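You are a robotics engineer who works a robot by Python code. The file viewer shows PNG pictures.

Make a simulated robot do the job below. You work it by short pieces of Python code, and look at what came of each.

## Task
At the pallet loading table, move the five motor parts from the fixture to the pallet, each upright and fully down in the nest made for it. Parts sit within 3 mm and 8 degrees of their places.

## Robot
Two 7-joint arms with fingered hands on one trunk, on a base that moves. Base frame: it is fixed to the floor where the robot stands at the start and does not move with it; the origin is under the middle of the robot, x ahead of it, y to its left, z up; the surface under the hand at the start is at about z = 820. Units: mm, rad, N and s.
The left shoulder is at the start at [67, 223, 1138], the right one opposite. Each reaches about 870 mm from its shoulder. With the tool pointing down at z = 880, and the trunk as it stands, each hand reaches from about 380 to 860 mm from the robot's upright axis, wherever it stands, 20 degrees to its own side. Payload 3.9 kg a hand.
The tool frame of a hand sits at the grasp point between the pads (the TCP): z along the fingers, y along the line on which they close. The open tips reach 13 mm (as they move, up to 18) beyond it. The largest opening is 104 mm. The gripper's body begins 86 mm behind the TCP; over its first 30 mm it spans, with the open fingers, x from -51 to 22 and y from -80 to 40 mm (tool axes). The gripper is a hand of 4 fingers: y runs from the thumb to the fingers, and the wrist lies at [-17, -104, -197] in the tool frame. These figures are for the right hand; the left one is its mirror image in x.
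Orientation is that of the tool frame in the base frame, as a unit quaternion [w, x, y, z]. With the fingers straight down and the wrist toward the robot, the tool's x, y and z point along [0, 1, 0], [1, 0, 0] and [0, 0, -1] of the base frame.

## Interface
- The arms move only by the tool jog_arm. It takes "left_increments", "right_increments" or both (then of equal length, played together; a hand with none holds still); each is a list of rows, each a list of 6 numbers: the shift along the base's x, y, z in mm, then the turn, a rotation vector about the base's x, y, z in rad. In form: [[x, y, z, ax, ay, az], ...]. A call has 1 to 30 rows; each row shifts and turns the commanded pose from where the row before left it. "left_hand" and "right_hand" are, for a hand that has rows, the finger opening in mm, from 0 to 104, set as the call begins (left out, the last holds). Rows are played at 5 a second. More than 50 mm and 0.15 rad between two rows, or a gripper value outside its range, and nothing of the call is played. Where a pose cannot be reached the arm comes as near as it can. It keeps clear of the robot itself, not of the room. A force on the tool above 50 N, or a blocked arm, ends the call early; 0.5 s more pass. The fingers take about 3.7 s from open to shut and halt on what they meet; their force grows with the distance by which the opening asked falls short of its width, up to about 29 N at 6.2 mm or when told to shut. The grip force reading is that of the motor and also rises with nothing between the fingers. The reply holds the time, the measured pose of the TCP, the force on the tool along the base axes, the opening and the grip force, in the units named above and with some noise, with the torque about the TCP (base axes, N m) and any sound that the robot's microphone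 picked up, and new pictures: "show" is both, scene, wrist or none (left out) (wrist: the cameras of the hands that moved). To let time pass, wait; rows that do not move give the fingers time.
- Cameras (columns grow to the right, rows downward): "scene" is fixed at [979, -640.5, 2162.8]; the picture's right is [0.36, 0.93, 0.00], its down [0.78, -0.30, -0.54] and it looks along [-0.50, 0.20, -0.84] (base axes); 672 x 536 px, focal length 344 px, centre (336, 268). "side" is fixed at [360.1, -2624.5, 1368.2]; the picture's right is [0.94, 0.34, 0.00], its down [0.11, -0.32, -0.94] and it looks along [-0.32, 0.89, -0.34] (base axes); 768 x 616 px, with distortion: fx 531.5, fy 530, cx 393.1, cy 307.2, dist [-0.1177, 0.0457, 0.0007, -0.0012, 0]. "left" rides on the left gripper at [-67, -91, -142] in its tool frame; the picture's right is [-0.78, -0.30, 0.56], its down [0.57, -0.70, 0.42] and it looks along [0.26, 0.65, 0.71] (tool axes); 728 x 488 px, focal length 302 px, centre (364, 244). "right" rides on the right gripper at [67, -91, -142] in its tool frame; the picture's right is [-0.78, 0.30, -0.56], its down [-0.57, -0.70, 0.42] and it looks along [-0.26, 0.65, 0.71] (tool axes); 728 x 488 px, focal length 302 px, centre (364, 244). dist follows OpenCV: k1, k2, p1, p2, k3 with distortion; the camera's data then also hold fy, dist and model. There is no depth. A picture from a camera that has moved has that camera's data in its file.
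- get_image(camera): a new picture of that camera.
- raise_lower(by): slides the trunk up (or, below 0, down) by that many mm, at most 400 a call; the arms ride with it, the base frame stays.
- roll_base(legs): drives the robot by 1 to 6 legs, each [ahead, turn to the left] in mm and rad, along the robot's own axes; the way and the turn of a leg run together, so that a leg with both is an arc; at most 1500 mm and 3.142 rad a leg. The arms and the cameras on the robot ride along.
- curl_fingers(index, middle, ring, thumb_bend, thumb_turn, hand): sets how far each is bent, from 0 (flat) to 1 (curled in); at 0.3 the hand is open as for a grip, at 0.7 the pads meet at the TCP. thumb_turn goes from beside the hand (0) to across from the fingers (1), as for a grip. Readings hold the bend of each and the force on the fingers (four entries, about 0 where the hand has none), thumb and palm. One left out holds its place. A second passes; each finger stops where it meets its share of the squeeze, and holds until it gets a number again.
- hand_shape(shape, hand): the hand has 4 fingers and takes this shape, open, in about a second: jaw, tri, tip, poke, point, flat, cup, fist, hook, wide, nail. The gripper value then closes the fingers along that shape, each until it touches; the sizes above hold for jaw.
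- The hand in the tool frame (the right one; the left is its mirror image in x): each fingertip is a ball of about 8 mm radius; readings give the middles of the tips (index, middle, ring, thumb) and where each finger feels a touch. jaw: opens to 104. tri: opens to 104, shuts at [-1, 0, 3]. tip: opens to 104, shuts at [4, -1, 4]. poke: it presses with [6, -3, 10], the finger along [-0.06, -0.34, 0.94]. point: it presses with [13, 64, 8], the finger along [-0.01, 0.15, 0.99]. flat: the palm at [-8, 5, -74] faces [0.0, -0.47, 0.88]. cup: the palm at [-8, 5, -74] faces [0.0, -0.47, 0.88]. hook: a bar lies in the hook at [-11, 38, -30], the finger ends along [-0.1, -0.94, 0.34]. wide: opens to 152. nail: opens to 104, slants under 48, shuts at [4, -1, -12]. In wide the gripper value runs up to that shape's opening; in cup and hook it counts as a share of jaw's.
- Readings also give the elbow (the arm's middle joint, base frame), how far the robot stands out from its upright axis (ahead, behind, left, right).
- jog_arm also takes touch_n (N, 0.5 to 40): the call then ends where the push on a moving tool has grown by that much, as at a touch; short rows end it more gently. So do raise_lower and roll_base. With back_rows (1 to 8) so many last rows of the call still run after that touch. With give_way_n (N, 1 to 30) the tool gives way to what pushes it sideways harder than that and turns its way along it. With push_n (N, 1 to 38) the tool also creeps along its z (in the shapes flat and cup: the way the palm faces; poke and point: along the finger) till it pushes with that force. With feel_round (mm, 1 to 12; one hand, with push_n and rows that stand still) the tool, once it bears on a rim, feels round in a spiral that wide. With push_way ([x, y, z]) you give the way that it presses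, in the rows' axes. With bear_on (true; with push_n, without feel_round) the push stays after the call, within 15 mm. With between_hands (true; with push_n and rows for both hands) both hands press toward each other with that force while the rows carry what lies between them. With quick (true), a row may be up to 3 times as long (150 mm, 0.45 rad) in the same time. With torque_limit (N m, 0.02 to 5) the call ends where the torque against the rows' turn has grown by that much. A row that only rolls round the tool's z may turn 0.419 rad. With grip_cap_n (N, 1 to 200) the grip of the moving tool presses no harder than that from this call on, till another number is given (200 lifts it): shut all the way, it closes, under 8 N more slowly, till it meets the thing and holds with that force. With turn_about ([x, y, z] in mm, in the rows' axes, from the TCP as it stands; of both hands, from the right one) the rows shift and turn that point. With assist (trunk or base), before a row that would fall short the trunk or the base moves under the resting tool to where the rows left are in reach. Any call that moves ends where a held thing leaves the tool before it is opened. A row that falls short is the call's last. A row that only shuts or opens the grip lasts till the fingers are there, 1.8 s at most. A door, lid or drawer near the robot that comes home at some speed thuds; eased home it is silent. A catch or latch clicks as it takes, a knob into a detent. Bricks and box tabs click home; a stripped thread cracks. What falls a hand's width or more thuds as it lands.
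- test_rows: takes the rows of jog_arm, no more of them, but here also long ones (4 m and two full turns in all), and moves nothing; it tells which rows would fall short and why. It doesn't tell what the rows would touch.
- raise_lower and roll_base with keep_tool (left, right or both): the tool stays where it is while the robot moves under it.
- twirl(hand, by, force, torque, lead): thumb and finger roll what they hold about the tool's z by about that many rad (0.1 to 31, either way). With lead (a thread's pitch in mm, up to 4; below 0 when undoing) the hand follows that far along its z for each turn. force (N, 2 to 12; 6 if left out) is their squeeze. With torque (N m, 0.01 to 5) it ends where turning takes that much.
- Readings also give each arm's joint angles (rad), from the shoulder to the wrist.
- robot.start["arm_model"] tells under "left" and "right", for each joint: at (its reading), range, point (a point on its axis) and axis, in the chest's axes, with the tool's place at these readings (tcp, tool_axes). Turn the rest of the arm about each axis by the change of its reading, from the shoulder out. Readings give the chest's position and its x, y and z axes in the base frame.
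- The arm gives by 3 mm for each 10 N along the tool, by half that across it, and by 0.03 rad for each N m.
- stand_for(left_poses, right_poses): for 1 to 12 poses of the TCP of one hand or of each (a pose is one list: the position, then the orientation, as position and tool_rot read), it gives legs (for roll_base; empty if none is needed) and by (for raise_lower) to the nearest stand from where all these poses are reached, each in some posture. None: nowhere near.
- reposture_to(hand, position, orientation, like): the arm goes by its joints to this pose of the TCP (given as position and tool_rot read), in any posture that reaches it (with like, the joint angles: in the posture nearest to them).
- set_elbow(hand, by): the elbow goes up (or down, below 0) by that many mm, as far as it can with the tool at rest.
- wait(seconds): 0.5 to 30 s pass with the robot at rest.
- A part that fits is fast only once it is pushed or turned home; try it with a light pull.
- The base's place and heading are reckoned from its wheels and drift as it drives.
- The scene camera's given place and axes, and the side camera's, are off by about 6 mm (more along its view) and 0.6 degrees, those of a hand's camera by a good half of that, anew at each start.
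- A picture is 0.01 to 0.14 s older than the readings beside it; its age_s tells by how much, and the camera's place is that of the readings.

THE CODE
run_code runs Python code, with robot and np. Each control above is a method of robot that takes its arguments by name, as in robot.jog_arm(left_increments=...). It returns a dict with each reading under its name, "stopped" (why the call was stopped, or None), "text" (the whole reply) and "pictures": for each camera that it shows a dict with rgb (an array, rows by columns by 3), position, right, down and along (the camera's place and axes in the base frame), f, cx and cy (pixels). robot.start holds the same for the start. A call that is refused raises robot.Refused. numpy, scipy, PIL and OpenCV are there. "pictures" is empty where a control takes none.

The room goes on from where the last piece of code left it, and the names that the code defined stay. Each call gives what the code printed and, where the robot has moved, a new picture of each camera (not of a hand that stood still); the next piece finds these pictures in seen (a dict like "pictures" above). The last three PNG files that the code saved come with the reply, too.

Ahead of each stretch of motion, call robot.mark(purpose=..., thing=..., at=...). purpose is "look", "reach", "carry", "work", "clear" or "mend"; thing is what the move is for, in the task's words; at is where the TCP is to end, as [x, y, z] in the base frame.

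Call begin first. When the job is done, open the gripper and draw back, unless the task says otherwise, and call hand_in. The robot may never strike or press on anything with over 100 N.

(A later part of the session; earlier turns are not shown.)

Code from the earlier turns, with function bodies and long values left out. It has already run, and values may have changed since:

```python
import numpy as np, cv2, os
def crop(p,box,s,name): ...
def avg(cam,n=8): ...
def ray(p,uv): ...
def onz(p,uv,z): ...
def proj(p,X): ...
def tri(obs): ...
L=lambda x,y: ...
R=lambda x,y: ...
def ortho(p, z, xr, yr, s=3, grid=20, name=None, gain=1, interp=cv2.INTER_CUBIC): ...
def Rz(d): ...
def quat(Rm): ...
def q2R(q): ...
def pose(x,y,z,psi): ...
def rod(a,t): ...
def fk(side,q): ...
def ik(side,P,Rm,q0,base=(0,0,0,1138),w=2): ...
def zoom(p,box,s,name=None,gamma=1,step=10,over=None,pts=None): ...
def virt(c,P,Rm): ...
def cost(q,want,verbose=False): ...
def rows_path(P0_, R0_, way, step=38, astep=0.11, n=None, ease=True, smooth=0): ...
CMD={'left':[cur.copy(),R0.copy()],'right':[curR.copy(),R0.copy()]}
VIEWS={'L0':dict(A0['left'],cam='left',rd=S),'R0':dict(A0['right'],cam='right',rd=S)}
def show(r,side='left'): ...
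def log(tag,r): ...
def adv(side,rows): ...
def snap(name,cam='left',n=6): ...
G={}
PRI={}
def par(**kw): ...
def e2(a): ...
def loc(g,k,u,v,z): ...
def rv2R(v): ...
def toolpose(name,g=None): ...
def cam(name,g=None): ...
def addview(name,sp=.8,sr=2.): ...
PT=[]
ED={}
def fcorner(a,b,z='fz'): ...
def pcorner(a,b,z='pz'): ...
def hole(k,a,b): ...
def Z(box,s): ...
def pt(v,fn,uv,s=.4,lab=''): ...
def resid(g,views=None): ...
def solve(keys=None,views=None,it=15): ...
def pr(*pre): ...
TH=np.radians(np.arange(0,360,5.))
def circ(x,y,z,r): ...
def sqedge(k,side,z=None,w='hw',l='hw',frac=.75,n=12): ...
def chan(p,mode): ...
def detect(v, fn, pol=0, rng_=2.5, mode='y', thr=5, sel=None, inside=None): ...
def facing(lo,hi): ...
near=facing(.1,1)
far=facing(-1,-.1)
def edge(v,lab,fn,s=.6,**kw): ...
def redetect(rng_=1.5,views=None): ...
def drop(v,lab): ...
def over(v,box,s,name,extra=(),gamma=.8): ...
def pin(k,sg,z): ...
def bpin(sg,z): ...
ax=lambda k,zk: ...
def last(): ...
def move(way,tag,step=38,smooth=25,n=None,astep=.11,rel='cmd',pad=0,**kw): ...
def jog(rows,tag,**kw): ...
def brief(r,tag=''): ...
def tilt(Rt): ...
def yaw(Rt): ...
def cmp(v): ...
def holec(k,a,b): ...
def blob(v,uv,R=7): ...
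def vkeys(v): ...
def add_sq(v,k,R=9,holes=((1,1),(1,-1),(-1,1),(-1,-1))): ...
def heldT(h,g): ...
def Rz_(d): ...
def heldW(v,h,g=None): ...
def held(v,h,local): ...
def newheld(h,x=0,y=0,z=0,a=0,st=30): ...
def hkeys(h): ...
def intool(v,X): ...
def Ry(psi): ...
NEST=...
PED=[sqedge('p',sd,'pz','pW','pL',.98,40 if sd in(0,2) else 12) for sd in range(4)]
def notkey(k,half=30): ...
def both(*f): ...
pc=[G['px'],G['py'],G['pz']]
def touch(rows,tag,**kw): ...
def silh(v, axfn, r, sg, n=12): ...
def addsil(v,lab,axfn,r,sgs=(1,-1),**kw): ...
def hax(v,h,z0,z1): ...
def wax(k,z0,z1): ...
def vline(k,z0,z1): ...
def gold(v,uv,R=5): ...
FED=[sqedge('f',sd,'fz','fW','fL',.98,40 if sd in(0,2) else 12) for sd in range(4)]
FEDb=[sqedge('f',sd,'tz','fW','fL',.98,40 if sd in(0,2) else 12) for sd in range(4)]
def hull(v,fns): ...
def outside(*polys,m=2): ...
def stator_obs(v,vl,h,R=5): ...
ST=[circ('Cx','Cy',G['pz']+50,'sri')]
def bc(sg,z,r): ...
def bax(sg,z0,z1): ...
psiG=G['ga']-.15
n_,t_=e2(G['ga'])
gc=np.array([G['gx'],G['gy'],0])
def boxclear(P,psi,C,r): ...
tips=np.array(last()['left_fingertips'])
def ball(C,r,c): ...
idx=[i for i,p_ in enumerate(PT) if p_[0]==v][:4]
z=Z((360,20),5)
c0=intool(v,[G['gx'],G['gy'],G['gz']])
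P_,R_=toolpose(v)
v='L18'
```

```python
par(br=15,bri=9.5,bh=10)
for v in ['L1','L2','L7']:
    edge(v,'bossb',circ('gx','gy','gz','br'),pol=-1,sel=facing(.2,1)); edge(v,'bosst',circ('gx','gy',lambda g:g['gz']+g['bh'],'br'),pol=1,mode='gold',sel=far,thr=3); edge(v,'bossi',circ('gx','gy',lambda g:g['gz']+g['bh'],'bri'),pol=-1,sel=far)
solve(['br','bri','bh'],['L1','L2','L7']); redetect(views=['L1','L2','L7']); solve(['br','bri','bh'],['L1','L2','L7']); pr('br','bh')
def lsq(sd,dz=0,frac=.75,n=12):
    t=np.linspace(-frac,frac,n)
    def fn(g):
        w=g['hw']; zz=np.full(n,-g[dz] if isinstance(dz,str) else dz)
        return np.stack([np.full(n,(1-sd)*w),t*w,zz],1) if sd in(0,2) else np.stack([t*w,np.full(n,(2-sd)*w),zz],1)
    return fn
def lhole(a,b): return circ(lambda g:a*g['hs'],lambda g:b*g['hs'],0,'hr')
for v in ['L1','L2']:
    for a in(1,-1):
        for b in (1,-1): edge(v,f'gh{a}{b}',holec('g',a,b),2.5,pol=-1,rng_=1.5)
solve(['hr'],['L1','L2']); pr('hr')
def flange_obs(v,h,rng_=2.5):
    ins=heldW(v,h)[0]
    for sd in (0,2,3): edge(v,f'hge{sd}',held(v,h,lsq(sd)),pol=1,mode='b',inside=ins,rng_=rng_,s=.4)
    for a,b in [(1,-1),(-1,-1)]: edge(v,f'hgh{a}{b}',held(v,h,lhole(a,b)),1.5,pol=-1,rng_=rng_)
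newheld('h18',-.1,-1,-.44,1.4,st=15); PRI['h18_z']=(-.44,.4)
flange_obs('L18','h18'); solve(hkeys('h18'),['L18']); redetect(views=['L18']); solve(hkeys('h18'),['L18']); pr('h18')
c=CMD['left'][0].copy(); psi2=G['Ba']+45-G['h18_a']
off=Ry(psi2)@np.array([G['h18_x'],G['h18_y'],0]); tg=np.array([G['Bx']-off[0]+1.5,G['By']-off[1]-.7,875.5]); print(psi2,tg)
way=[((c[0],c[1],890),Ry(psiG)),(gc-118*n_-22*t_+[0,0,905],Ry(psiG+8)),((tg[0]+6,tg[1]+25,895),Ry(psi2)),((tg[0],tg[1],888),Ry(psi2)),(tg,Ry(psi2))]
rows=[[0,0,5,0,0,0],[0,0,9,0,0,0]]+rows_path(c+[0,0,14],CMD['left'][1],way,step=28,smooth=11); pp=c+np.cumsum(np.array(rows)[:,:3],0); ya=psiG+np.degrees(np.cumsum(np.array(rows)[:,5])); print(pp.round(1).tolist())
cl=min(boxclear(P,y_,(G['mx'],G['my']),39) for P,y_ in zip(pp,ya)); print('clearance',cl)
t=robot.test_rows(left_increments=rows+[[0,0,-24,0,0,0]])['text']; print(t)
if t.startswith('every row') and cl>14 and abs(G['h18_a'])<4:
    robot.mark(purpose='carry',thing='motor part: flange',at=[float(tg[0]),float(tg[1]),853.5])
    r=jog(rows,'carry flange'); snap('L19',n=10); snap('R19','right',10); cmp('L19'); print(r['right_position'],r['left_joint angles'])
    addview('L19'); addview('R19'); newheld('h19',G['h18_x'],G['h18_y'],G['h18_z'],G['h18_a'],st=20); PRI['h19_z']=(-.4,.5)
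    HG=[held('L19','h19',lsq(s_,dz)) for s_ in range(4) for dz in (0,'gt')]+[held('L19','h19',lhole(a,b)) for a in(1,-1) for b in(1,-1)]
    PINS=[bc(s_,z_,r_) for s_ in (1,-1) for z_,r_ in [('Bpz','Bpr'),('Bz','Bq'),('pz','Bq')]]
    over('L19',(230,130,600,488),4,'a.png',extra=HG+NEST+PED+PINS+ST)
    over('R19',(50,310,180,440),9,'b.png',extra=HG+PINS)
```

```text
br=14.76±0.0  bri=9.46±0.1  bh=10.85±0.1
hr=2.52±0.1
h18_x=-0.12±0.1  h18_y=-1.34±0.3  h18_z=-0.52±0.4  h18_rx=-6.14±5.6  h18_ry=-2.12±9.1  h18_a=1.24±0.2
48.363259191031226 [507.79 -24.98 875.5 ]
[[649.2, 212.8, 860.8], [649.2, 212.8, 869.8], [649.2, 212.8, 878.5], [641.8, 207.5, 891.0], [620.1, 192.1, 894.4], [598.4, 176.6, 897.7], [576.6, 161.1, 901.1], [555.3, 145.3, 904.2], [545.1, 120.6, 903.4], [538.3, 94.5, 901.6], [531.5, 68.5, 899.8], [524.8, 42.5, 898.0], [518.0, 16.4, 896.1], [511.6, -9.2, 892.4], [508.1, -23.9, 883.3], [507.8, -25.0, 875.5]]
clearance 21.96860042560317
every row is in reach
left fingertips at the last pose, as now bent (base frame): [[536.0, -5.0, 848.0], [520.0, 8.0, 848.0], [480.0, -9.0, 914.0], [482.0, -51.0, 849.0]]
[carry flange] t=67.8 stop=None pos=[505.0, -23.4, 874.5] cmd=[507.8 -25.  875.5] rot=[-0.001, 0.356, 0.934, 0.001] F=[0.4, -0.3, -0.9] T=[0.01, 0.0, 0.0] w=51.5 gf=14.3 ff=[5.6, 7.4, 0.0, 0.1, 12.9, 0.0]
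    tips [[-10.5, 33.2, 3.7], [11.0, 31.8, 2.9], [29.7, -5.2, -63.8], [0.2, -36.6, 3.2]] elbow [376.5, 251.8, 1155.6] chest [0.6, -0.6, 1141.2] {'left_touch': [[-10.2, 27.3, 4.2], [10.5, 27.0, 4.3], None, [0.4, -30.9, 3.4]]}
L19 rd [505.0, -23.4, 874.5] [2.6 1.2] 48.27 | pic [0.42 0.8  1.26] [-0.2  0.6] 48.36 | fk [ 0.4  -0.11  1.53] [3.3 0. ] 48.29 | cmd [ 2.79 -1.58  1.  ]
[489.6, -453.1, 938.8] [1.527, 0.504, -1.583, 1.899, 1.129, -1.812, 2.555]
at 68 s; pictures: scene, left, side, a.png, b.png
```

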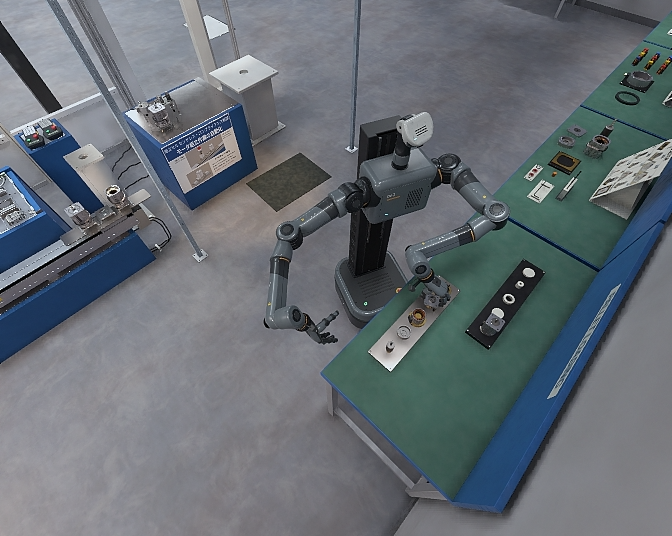

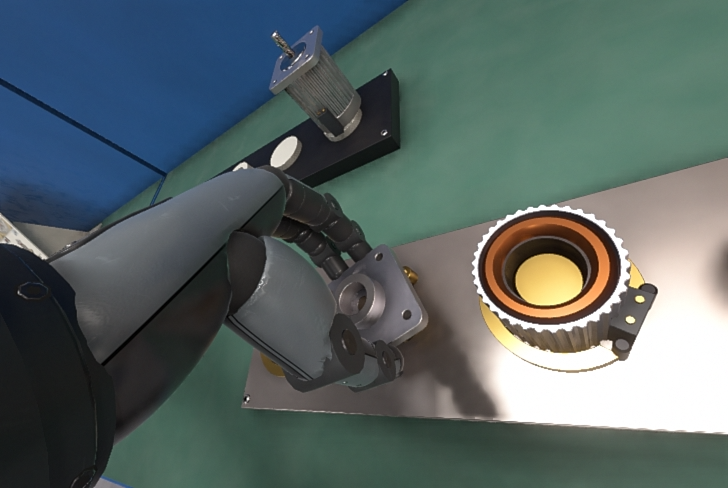

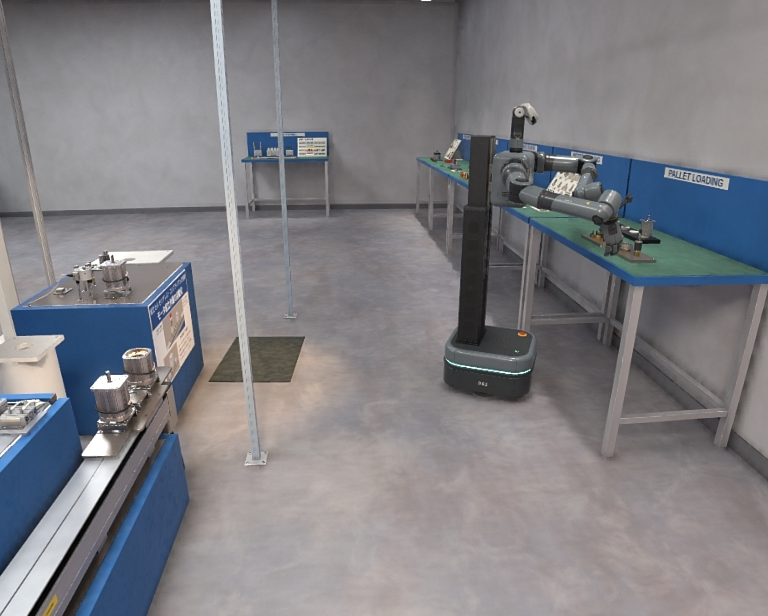

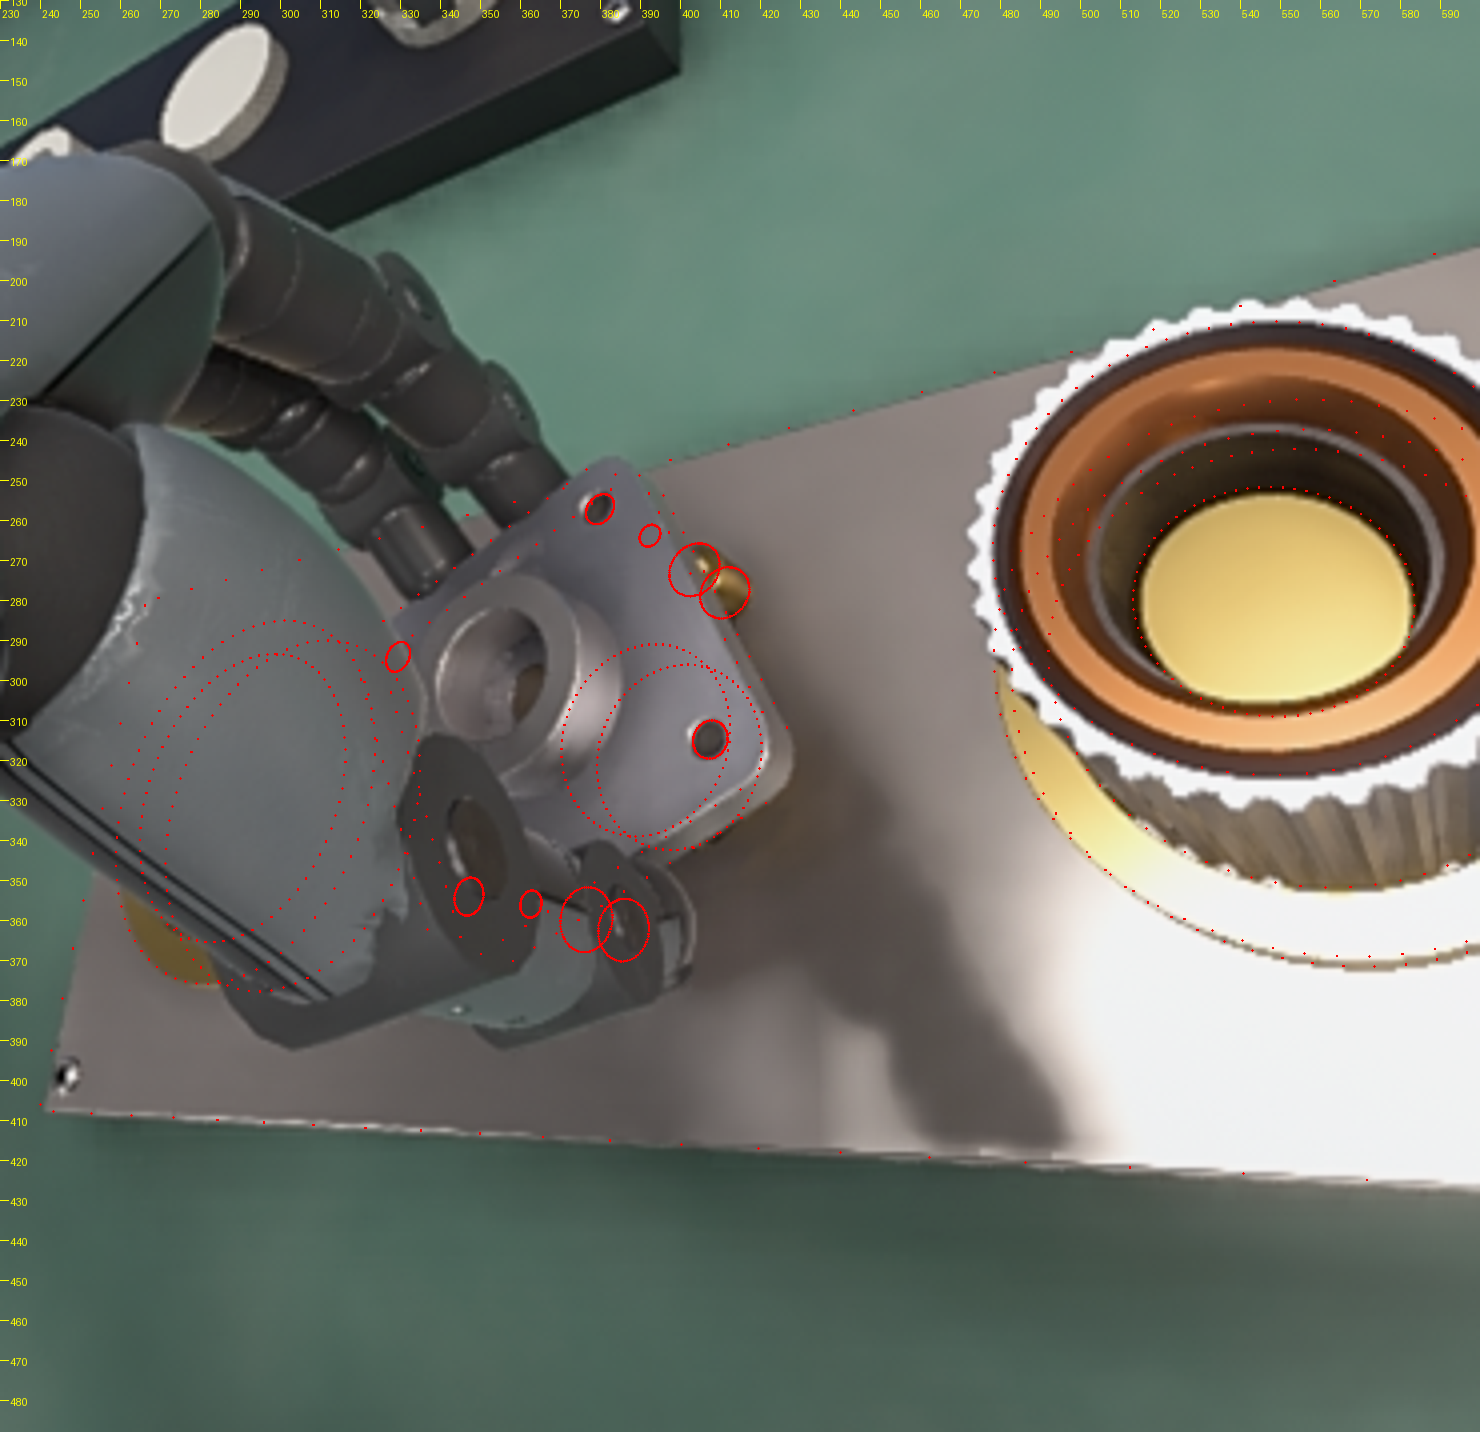

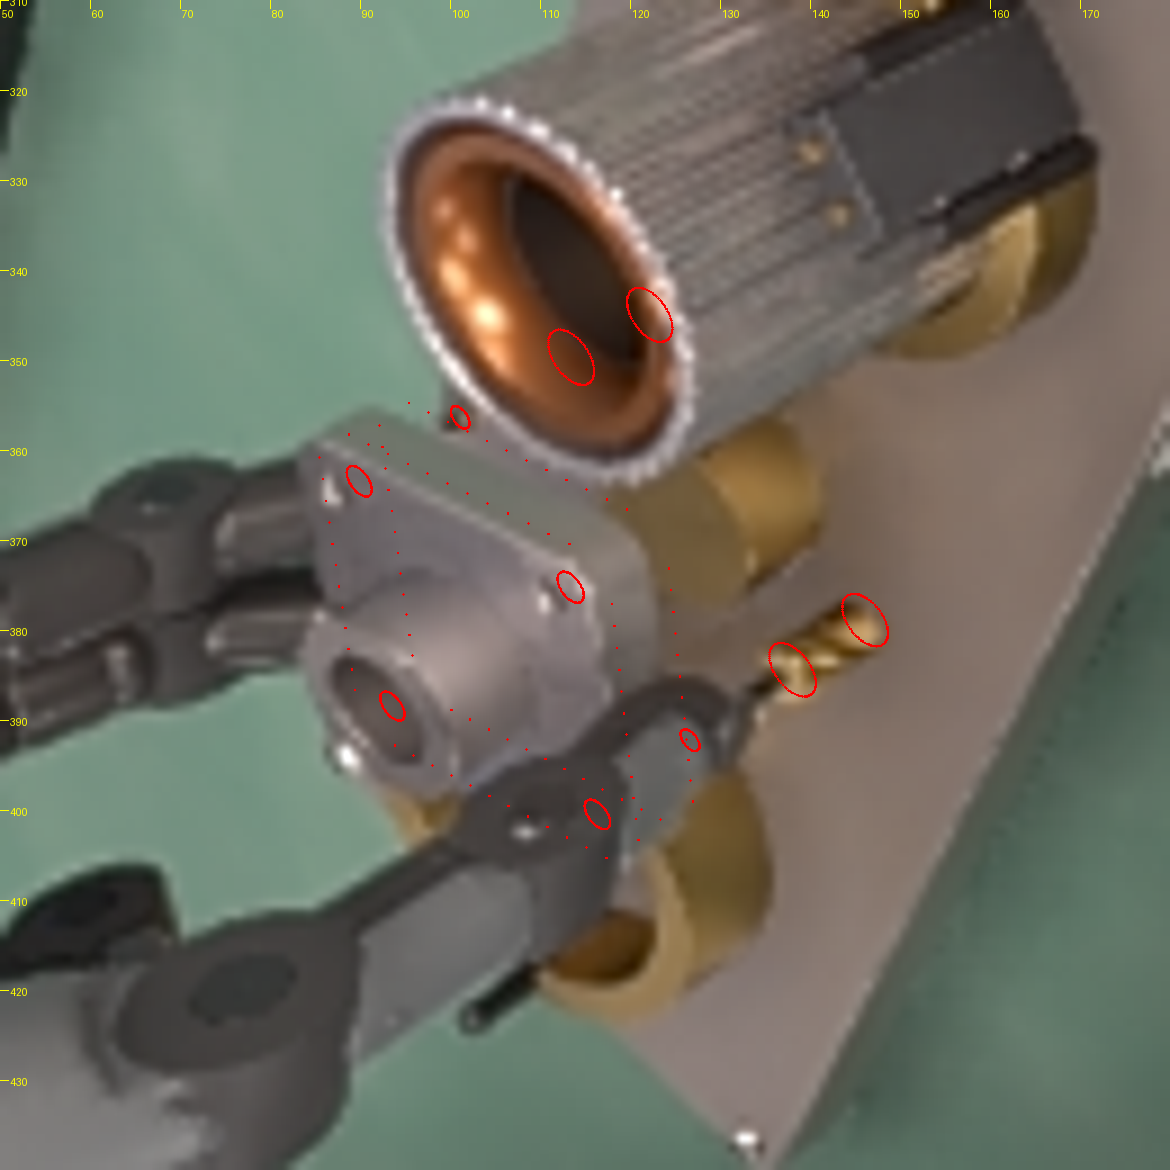

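```python
v='L19'; VIEWS[v]['mask']=VIEWS['L18']['mask']; G['vL19_2']=1.2
for i in range(3): PRI[f'vL19_{i}']=(0,1.2); PRI[f'vR19_{i}']=(0,1.5)
HU=outside(hull(v,[circ('Cx','Cy',884.5,30),circ('Cx','Cy',834.5,29)]),hull(v,HG+[held(v,'h19',[[a*27.5,b*27.5,-4] for a in(1,-1) for b in(1,-1)])]))
edge(v,'pe0',PED[0],pol=1,mode='rg',inside=pc,thr=8,sel=both(HU,lambda X,uv,c:uv[:,0]>395),s=.4); edge(v,'pe2',PED[2],pol=1,mode='y',inside=pc,thr=8); edge(v,'pe1',PED[1],pol=1,mode='rg',inside=pc,thr=8,s=.4)
edge(v,'Cbot',circ('Cx','Cy','pz','Cr'),pol=-1,mode='b',sel=both(near,notkey('C'),HU))
par(Cr4=13.5); edge(v,'Cpost',circ('Cx','Cy','Cz2','Cr4'),pol=1,mode='y',sel=facing(-1,.5))
par(Sx=G['Cx'],Sy=G['Cy'],Sz=884.5)
edge(v,'pstat',circ('Sx','Sy','Sz','sri'),pol=-1,mode='b')
edge(v,'padf',bc(1,'pz','Bq'),pol=-1,mode='b',sel=lambda X,uv,c:uv[:,0]>411)
edge(v,'Atop',circ('Ax','Ay','Az','Ar'),pol=1,mode='gold',sel=lambda X,uv,c:uv[:,0]<280)
fc=[G['fx'],G['fy'],G['fz']]
for vv in ['L19','L17','L7','L0','L1']: edge(vv,'fb2',FEDb[2],1.,pol=-1,mode='y',inside=fc,thr=8)
edge(v,'ft0',FED[0],1.,pol=-1,mode='y',inside=fc,thr=8,sel=lambda X,uv,c:(uv[:,0]<305)|(uv[:,0]>360)); edge(v,'ft3',FED[3],1.,pol=-1,mode='y',inside=fc,thr=8)
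flange_obs(v,'h19'); drop(v,'hge0')
edge(v,'hbossb',held(v,'h19',circ(0,0,0,'br')),pol=1,mode='gold',sel=facing(.3,1),thr=3,rng_=1.5)
v='R19'
edge(v,'dcapi',circ('Dcx','Dcy','Dcz','cri'),pol=-1,rng_=2); edge(v,'Ebot',circ('Ex','Ey','pz','Er'),.7,pol=-1,mode='b',sel=near); edge(v,'Abot',circ('Ax','Ay','pz','Ar'),.7,pol=-1,mode='b',sel=both(near,lambda X,uv,c:uv[:,1]>399))
edge(v,'pstat',circ('Sx','Sy','Sz','sri'),pol=-1,mode='b'); edge(v,'Bbot',circ('Bx','By','pz','Br'),.7,pol=-1,mode='b',sel=both(near,lambda X,uv,c:uv[:,1]>359))
edge(v,'Ctop',circ('Cx','Cy','Cz','Cr'),pol=1,mode='gold',sel=lambda X,uv,c:far(X,uv,c)&(uv[:,0]>149))
edge(v,'pe0',PED[0],pol=1,mode='rg',inside=pc,thr=8,sel=lambda X,uv,c:(uv[:,1]<200)|((uv[:,1]>242)&(uv[:,1]<258))|((uv[:,1]>285)&(uv[:,1]<312)))
for vv in ['R1','R19']:
    edge(vv,'padb',bc(-1,'pz','Bq'),1.5,pol=1,mode='gold',sel=near); addsil(vv,'pads',bax(-1,'pz','Bz'),'Bq',pol=-1,mode='b',s=.8)
    edge(vv,'pe2',PED[2],pol=1,mode='y',inside=pc,thr=8,s=.8); edge(vv,'pe3',PED[3],pol=1,mode='y',inside=pc,thr=8,s=.8)
edge('R1','padf',bc(1,'pz','Bq'),1.5,pol=1,mode='gold',sel=near); addsil('R1','padfs',bax(1,'pz','Bz'),'Bq',pol=-1,mode='b',s=.8)
ks=vkeys('L19')+vkeys('R19')+hkeys('h19')
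solve(ks,['L19','R19']); redetect(views=['L19','R19']); solve(ks,['L19','R19']); pr('vL19','vR19','h19')
def report_flange(v,h):
    o,Rw=heldW(v,h); print('centre',o,'axis',Rw[:,2]*1000,'diag',np.degrees(np.arctan2(Rw[1,0],Rw[0,0]))-45,'Ba',G['Ba'])
    for s_ in (1,-1): print('  pin - hole',bpin(s_,'Bpz')(G)-(o+Rw@[s_*G['hs'],-s_*G['hs'],-G['gt']]))
report_flange('L19','h19')
over('L19',(320,235,440,360),10,'a.png',extra=HG+PINS)
over('R19',(72,345,155,410),16,'b.png',extra=HG+PINS+[held('L19','h19',circ(0,0,'bh',r_)) for r_ in('br','bri')])
```

```text
vL19_0=0.20±0.1  vL19_1=0.46±0.0  vL19_2=0.22±0.1  vL19_3=4.64±0.8  vL19_4=-0.34±0.8  vL19_5=1.65±0.6  vR19_0=0.40±0.4  vR19_1=0.26±0.3  vR19_2=-1.42±0.6  vR19_3=0.49±1.3  vR19_4=0.16±1.4  vR19_5=1.48±0.9  h19_x=0.06±0.2  h19_y=-1.36±0.4  h19_z=-0.49±0.5  h19_rx=-4.62±9.7  h19_ry=-12.46±17.3  h19_a=1.13±0.3
centre [504.26 -23.93 875.21] axis [-12.18   0.33 999.97] diag 4.5838629700789255 Ba 4.6059711397184175
  pin - hole [ 1.04 -1.43 -6.26]
  pin - hole [ 1.25 -1.44 -5.54]
at 68 s; pictures: a.png, b.png
```

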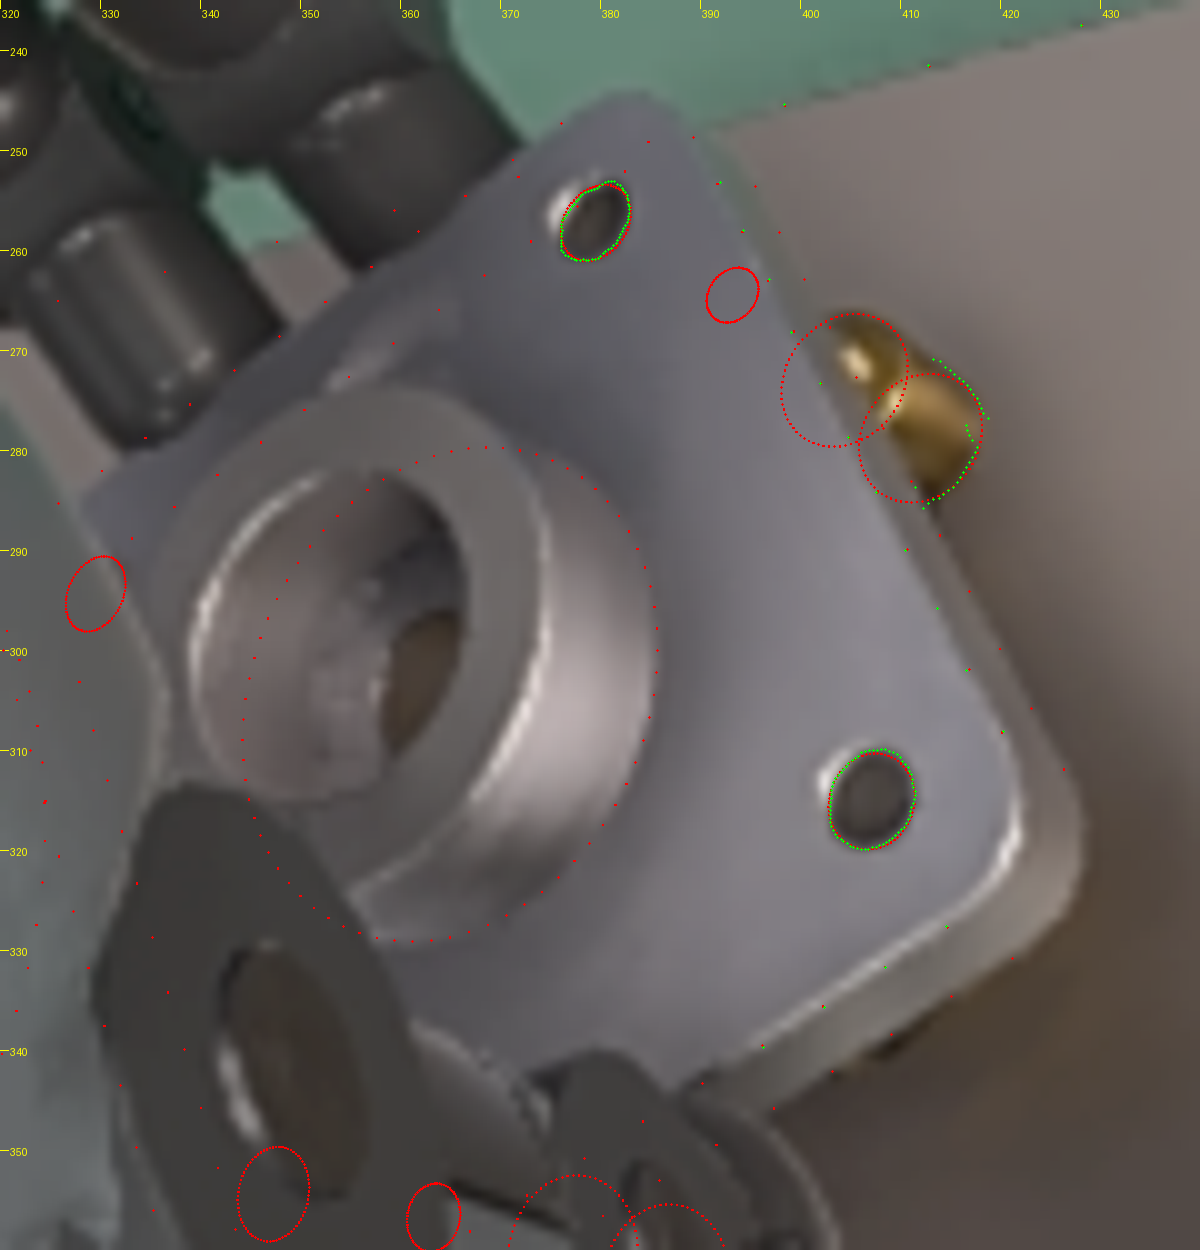

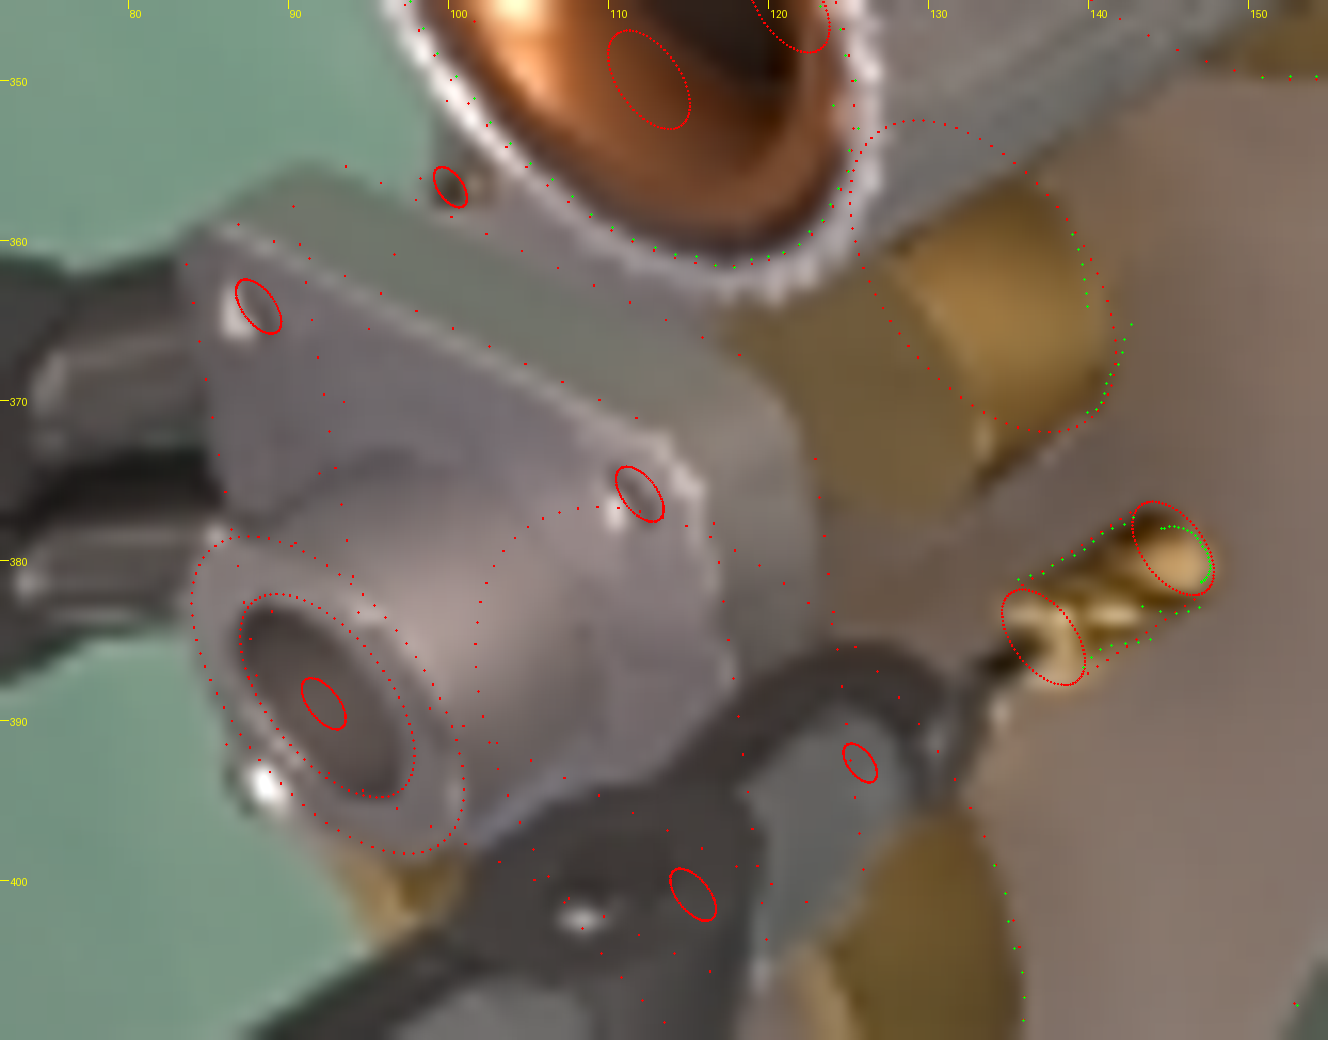

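```python
v='R19'
edge(v,'hbi',held('L19','h19',circ(0,0,'bh','bri')),pol=-1,rng_=1.2,s=.8)
edge(v,'hg0',held('L19','h19',lsq(0)),pol=1,rng_=1.2,inside=heldW('L19','h19')[0],sel=lambda X,uv,c:uv[:,1]<377)
drop('R19','padb'); drop('R1','padb'); drop('R1','padf')
v='L19'; edge(v,'hge0',held(v,'h19',lsq(0)),pol=1,mode='b',inside=heldW(v,'h19')[0],rng_=1.5,s=.4,thr=8)
print(solve()); pr('left','vL19','h19','B','pz','hs','S'); report_flange('L19','h19')
```

```text
(np.float64(978.8727280718282), 6924)
pz=833.88±0.5  hs=20.96±0.0  left_0=-0.60±0.5  left_1=0.03±0.5  left_2=0.28±0.5  left_3=-7.35±1.0  left_4=0.63±0.9  left_5=-3.34±0.9  Bx=505.83±0.5  By=-25.18±0.5  Bz=845.47±0.5  Br=15.85±0.1  Ba=4.44±0.2  Bpu=29.66±0.1  Bpz=860.93±0.6  Bq=4.84±0.0  Bpr=1.90±30.0  vL19_0=0.46±0.4  vL19_1=0.30±0.4  vL19_2=0.40±0.3  vL19_3=3.63±1.2  vL19_4=0.25±1.3  vL19_5=1.13±1.0  h19_x=-0.25±0.5  h19_y=-1.88±0.5  h19_z=-0.60±0.4  h19_rx=4.53±5.4  h19_ry=-25.54±10.1  h19_a=1.27±0.2  Sx=544.50±0.5  Sy=-108.92±0.5  Sz=884.08±0.5
centre [504.39 -24.67 875.5 ] axis [-15.29  16.87 999.78] diag 4.691241511114313 Ba 4.435608949856717
  pin - hole [ 1.34 -0.51 -7.2 ]
  pin - hole [ 1.3  -0.24 -6.38]
at 68 s; pictures: none, as the robot has not moved
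```

```python
for lab in ['hgh1-1','hgh-1-1']:
    print(lab,[np.array(cv2.fitEllipse(ED[(v,lab)][2].astype(np.float32))[0]).round(2) for v in('L18','L19')])
for it in range(2):
    zt=intool('L18',[G['gx'],G['gy'],G['gz']])[2]; Rt=toolpose('L18')[1]; up_=Rt.T@[0,0,1.]
    rx_,ry_=1000*up_[1],-1000*up_[0]
    print('z',zt,'tilt',rx_,ry_)
    for h,s_ in (('h18',1),('h19',2)):
        PRI[h+'_z']=(zt,.2*s_); PRI[h+'_rx']=(rx_,4*s_); PRI[h+'_ry']=(ry_,4*s_)
    if it==0: redetect(1.2,views=['L18','L19','R19']); print(solve())
    else: solve(hkeys('h18')+hkeys('h19')+vkeys('L19')+vkeys('R19'),['L18','L19','R19'])
    pr('left','h18','h19','B','pz','gz'); report_flange('L19','h19')
def rms(v):
    c=cam(v); return {l:(round(float(np.median(((proj(c,e[0](G)[e[1]])-e[2])*e[3]).sum(1))),2),len(e[1])) for (vv,l),e in ED.items() if vv==v}
print(rms('L19')); print(rms('R19'))
over('L19',(385,255,430,295),24,'a.png',extra=PINS)
```

```text
hgh1-1 [array([379.64, 257.32]), array([379.53, 257.25])]
hgh-1-1 [array([407.63, 314.99]), array([407.2 , 314.97])]
z 0.300069945459815 tilt -3.192957946777015 5.810106153632773
(np.float64(975.5639950974896), 6920)
pz=833.36±0.4  gz=855.32±0.4  left_0=-0.57±0.5  left_1=0.13±0.5  left_2=0.90±0.4  left_3=-7.36±1.0  left_4=0.49±0.9  left_5=-3.33±0.9  Bx=505.93±0.5  By=-25.12±0.5  Bz=844.95±0.5  Br=15.85±0.1  Ba=4.44±0.2  Bpu=29.65±0.1  Bpz=860.41±0.5  Bq=4.84±0.0  Bpr=1.90±30.0  h18_x=-0.12±0.5  h18_y=-1.38±0.5  h18_z=0.30±0.2  h18_rx=-3.01±3.4  h18_ry=5.48±3.8  h18_a=1.35±0.2  h19_x=-0.02±0.5  h19_y=-1.66±0.5  h19_z=0.04±0.3  h19_rx=3.97±4.4  h19_ry=-6.07±6.7  h19_a=1.41±0.2
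centre [504.45 -24.39 874.97] axis [  -1.      3.75 1000.03] diag 4.830972186677869 Ba 4.436138333931614
  pin - hole [ 1.5  -0.9  -6.82]
  pin - hole [ 1.45 -0.49 -6.78]
z 0.8814431967429253 tilt -3.1387013757589615 5.8879594867772225
pz=833.36±0.4  gz=855.32±0.4  left_0=-0.57±0.5  left_1=0.13±0.5  left_2=0.90±0.4  left_3=-7.36±1.0  left_4=0.49±0.9  left_5=-3.33±0.9  Bx=505.93±0.5  By=-25.12±0.5  Bz=844.95±0.5  Br=15.85±0.1  Ba=4.44±0.2  Bpu=29.65±0.1  Bpz=860.41±0.5  Bq=4.84±0.0  Bpr=1.90±30.0  h18_x=0.03±0.1  h18_y=-1.05±0.1  h18_z=0.82±0.2  h18_rx=-5.05±3.1  h18_ry=5.63±3.8  h18_a=1.27±0.2  h19_x=0.05±0.1  h19_y=-1.51±0.2  h19_z=0.26±0.2  h19_rx=2.53±4.1  h19_ry=-5.86±6.7  h19_a=1.37±0.2
centre [504.49 -24.24 874.78] axis [  -1.76    2.63 1000.04] diag 4.7859068952984245 Ba 4.436138333931614
  pin - hole [ 1.45 -1.04 -6.65]
  pin - hole [ 1.41 -0.68 -6.56]
{'pe0': (0.08, 11), 'pe2': (0.04, 21), 'pe1': (0.03, 4), 'Cbot': (-0.09, 20), 'Cpost': (0.01, 48), 'pstat': (-0.21, 72), 'padf': (-0.16, 31), 'Atop': (-0.03, 9), 'fb2': (-0.09, 9), 'ft0': (0.09, 19), 'hge2': (-0.1, 4), 'hge3': (0.03, 11), 'hgh1-1': (0.08, 72), 'hgh-1-1': (-0.01, 72), 'hge0': (0.14, 5)}
{'dcapi': (0.1, 71), 'Ebot': (-0.1, 31), 'Abot': (0.14, 11), 'pstat': (0.17, 72), 'Bbot': (0.21, 15), 'Ctop': (0.11, 4), 'pe0': (-0.1, 13), 'pads1': (0.15, 12), 'pads-1': (0.31, 12), 'pe2': (-0.18, 40), 'pe3': (-0.06, 12), 'hbi': (0.25, 67), 'hg0': (-0.2, 5)}
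at 68 s; pictures: a.png
```

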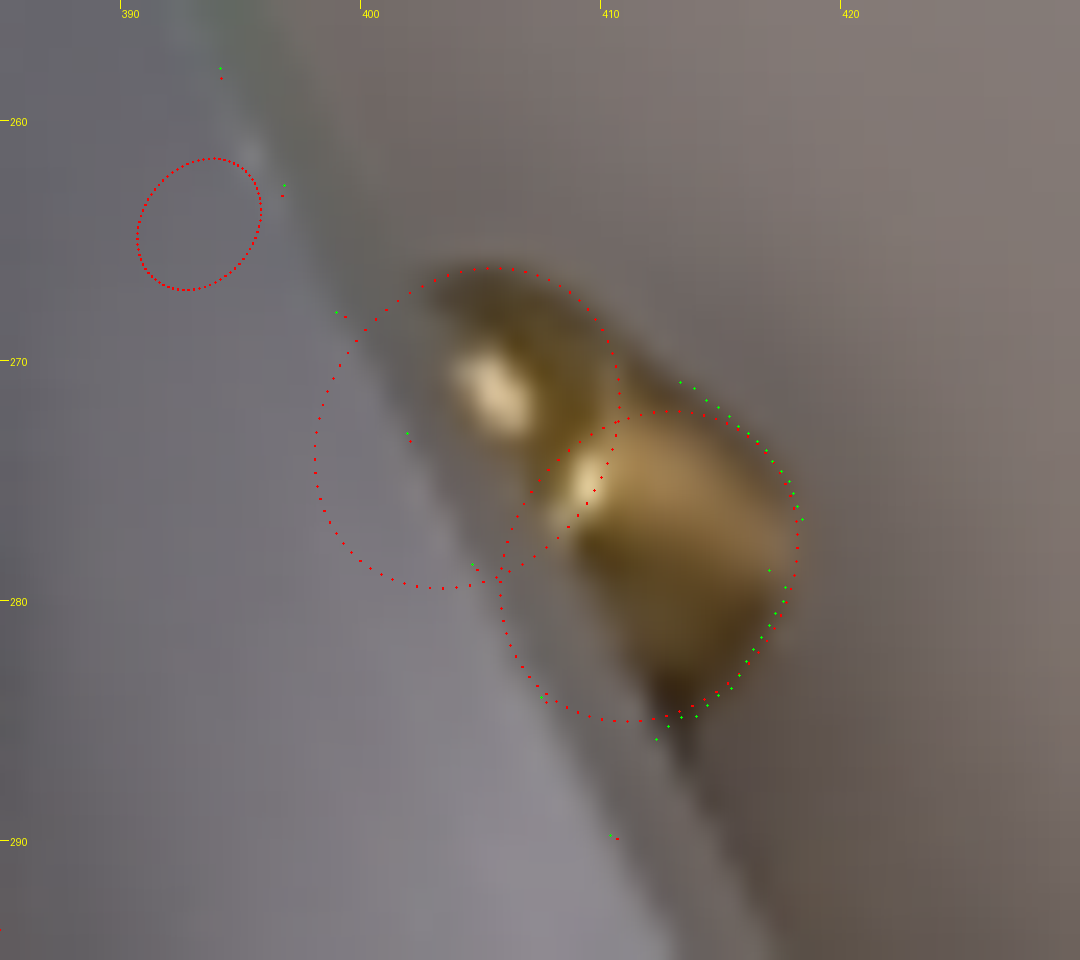

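```python
rows=[[1.4,-1.05,-2,0,0,-.004]]+[[0,0,-1.5,0,0,0]]*6+[[0,0,-2.2,0,0,0]]*4+[[0,0,-1.3,0,0,0]]*6
r=touch(rows,'set flange',touch_n=4.5); snap('L20',n=8); snap('R20','right',8); cmp('L20')
VIEWS['R20']['same']='R19'; VIEWS['L20']['same']='L19'
def seatG(fn): return lambda g:np.array([g['Bx'],g['By'],g['Bz']+7])+fn(g)@Rz(g['Ba']+45).T
SG=[seatG(lsq(s_)) for s_ in range(4)]+[seatG(circ(0,0,'bh','bri'))]
over('R20',(72,335,160,410),14,'b.png',extra=SG+PINS); over('L20',(320,225,440,360),8,'a.png',extra=SG+PINS)
```

```text
[set flange] t=69.6 stop=stopped in row 7 (left hand): the force on the tool changed by as much as was asked; the commanded pose now lies on the row's line, as far along as the tool got pos=[508.0, -24.3, 867.8] cmd=[509.2 -26.  868.8] rot=[-0.001, 0.356, 0.934, 0.001] F=[-1.3, 0.0, 0.0] T=[0.0, -0.03, 0.01] w=51.5 gf=13.8 ff=[5.6, 7.5, 0.1, 0.1, 13.8, 0.0]
    tips [[-10.1, 31.0, 4.3], [11.0, 31.8, 2.9], [29.7, -5.2, -63.8], [0.2, -36.6, 3.2]] elbow [380.9, 246.6, 1152.3] chest [0.1, -0.7, 1141.2] {'left_touch': [[-9.1, 26.5, 4.0], [10.9, 27.6, 4.7], None, [-0.6, -31.2, 2.9]], 'stopped in row 7 (left hand)': "the force on the tool changed by as much as was asked; the commanded pose now lies on the row's line, as far along as the tool got"}
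L20 rd [508.0, -24.3, 867.8] [2.6 1.2] 48.27 | pic [-0.97  0.38  1.32] [1.1 0.1] 48.33 | fk [-0.53 -0.85  1.36] [ 2.1 -0.8] 48.25 | cmd [ 1.19 -1.73  1.  ]
at 70 s; pictures: scene, left, side, b.png, a.png
```

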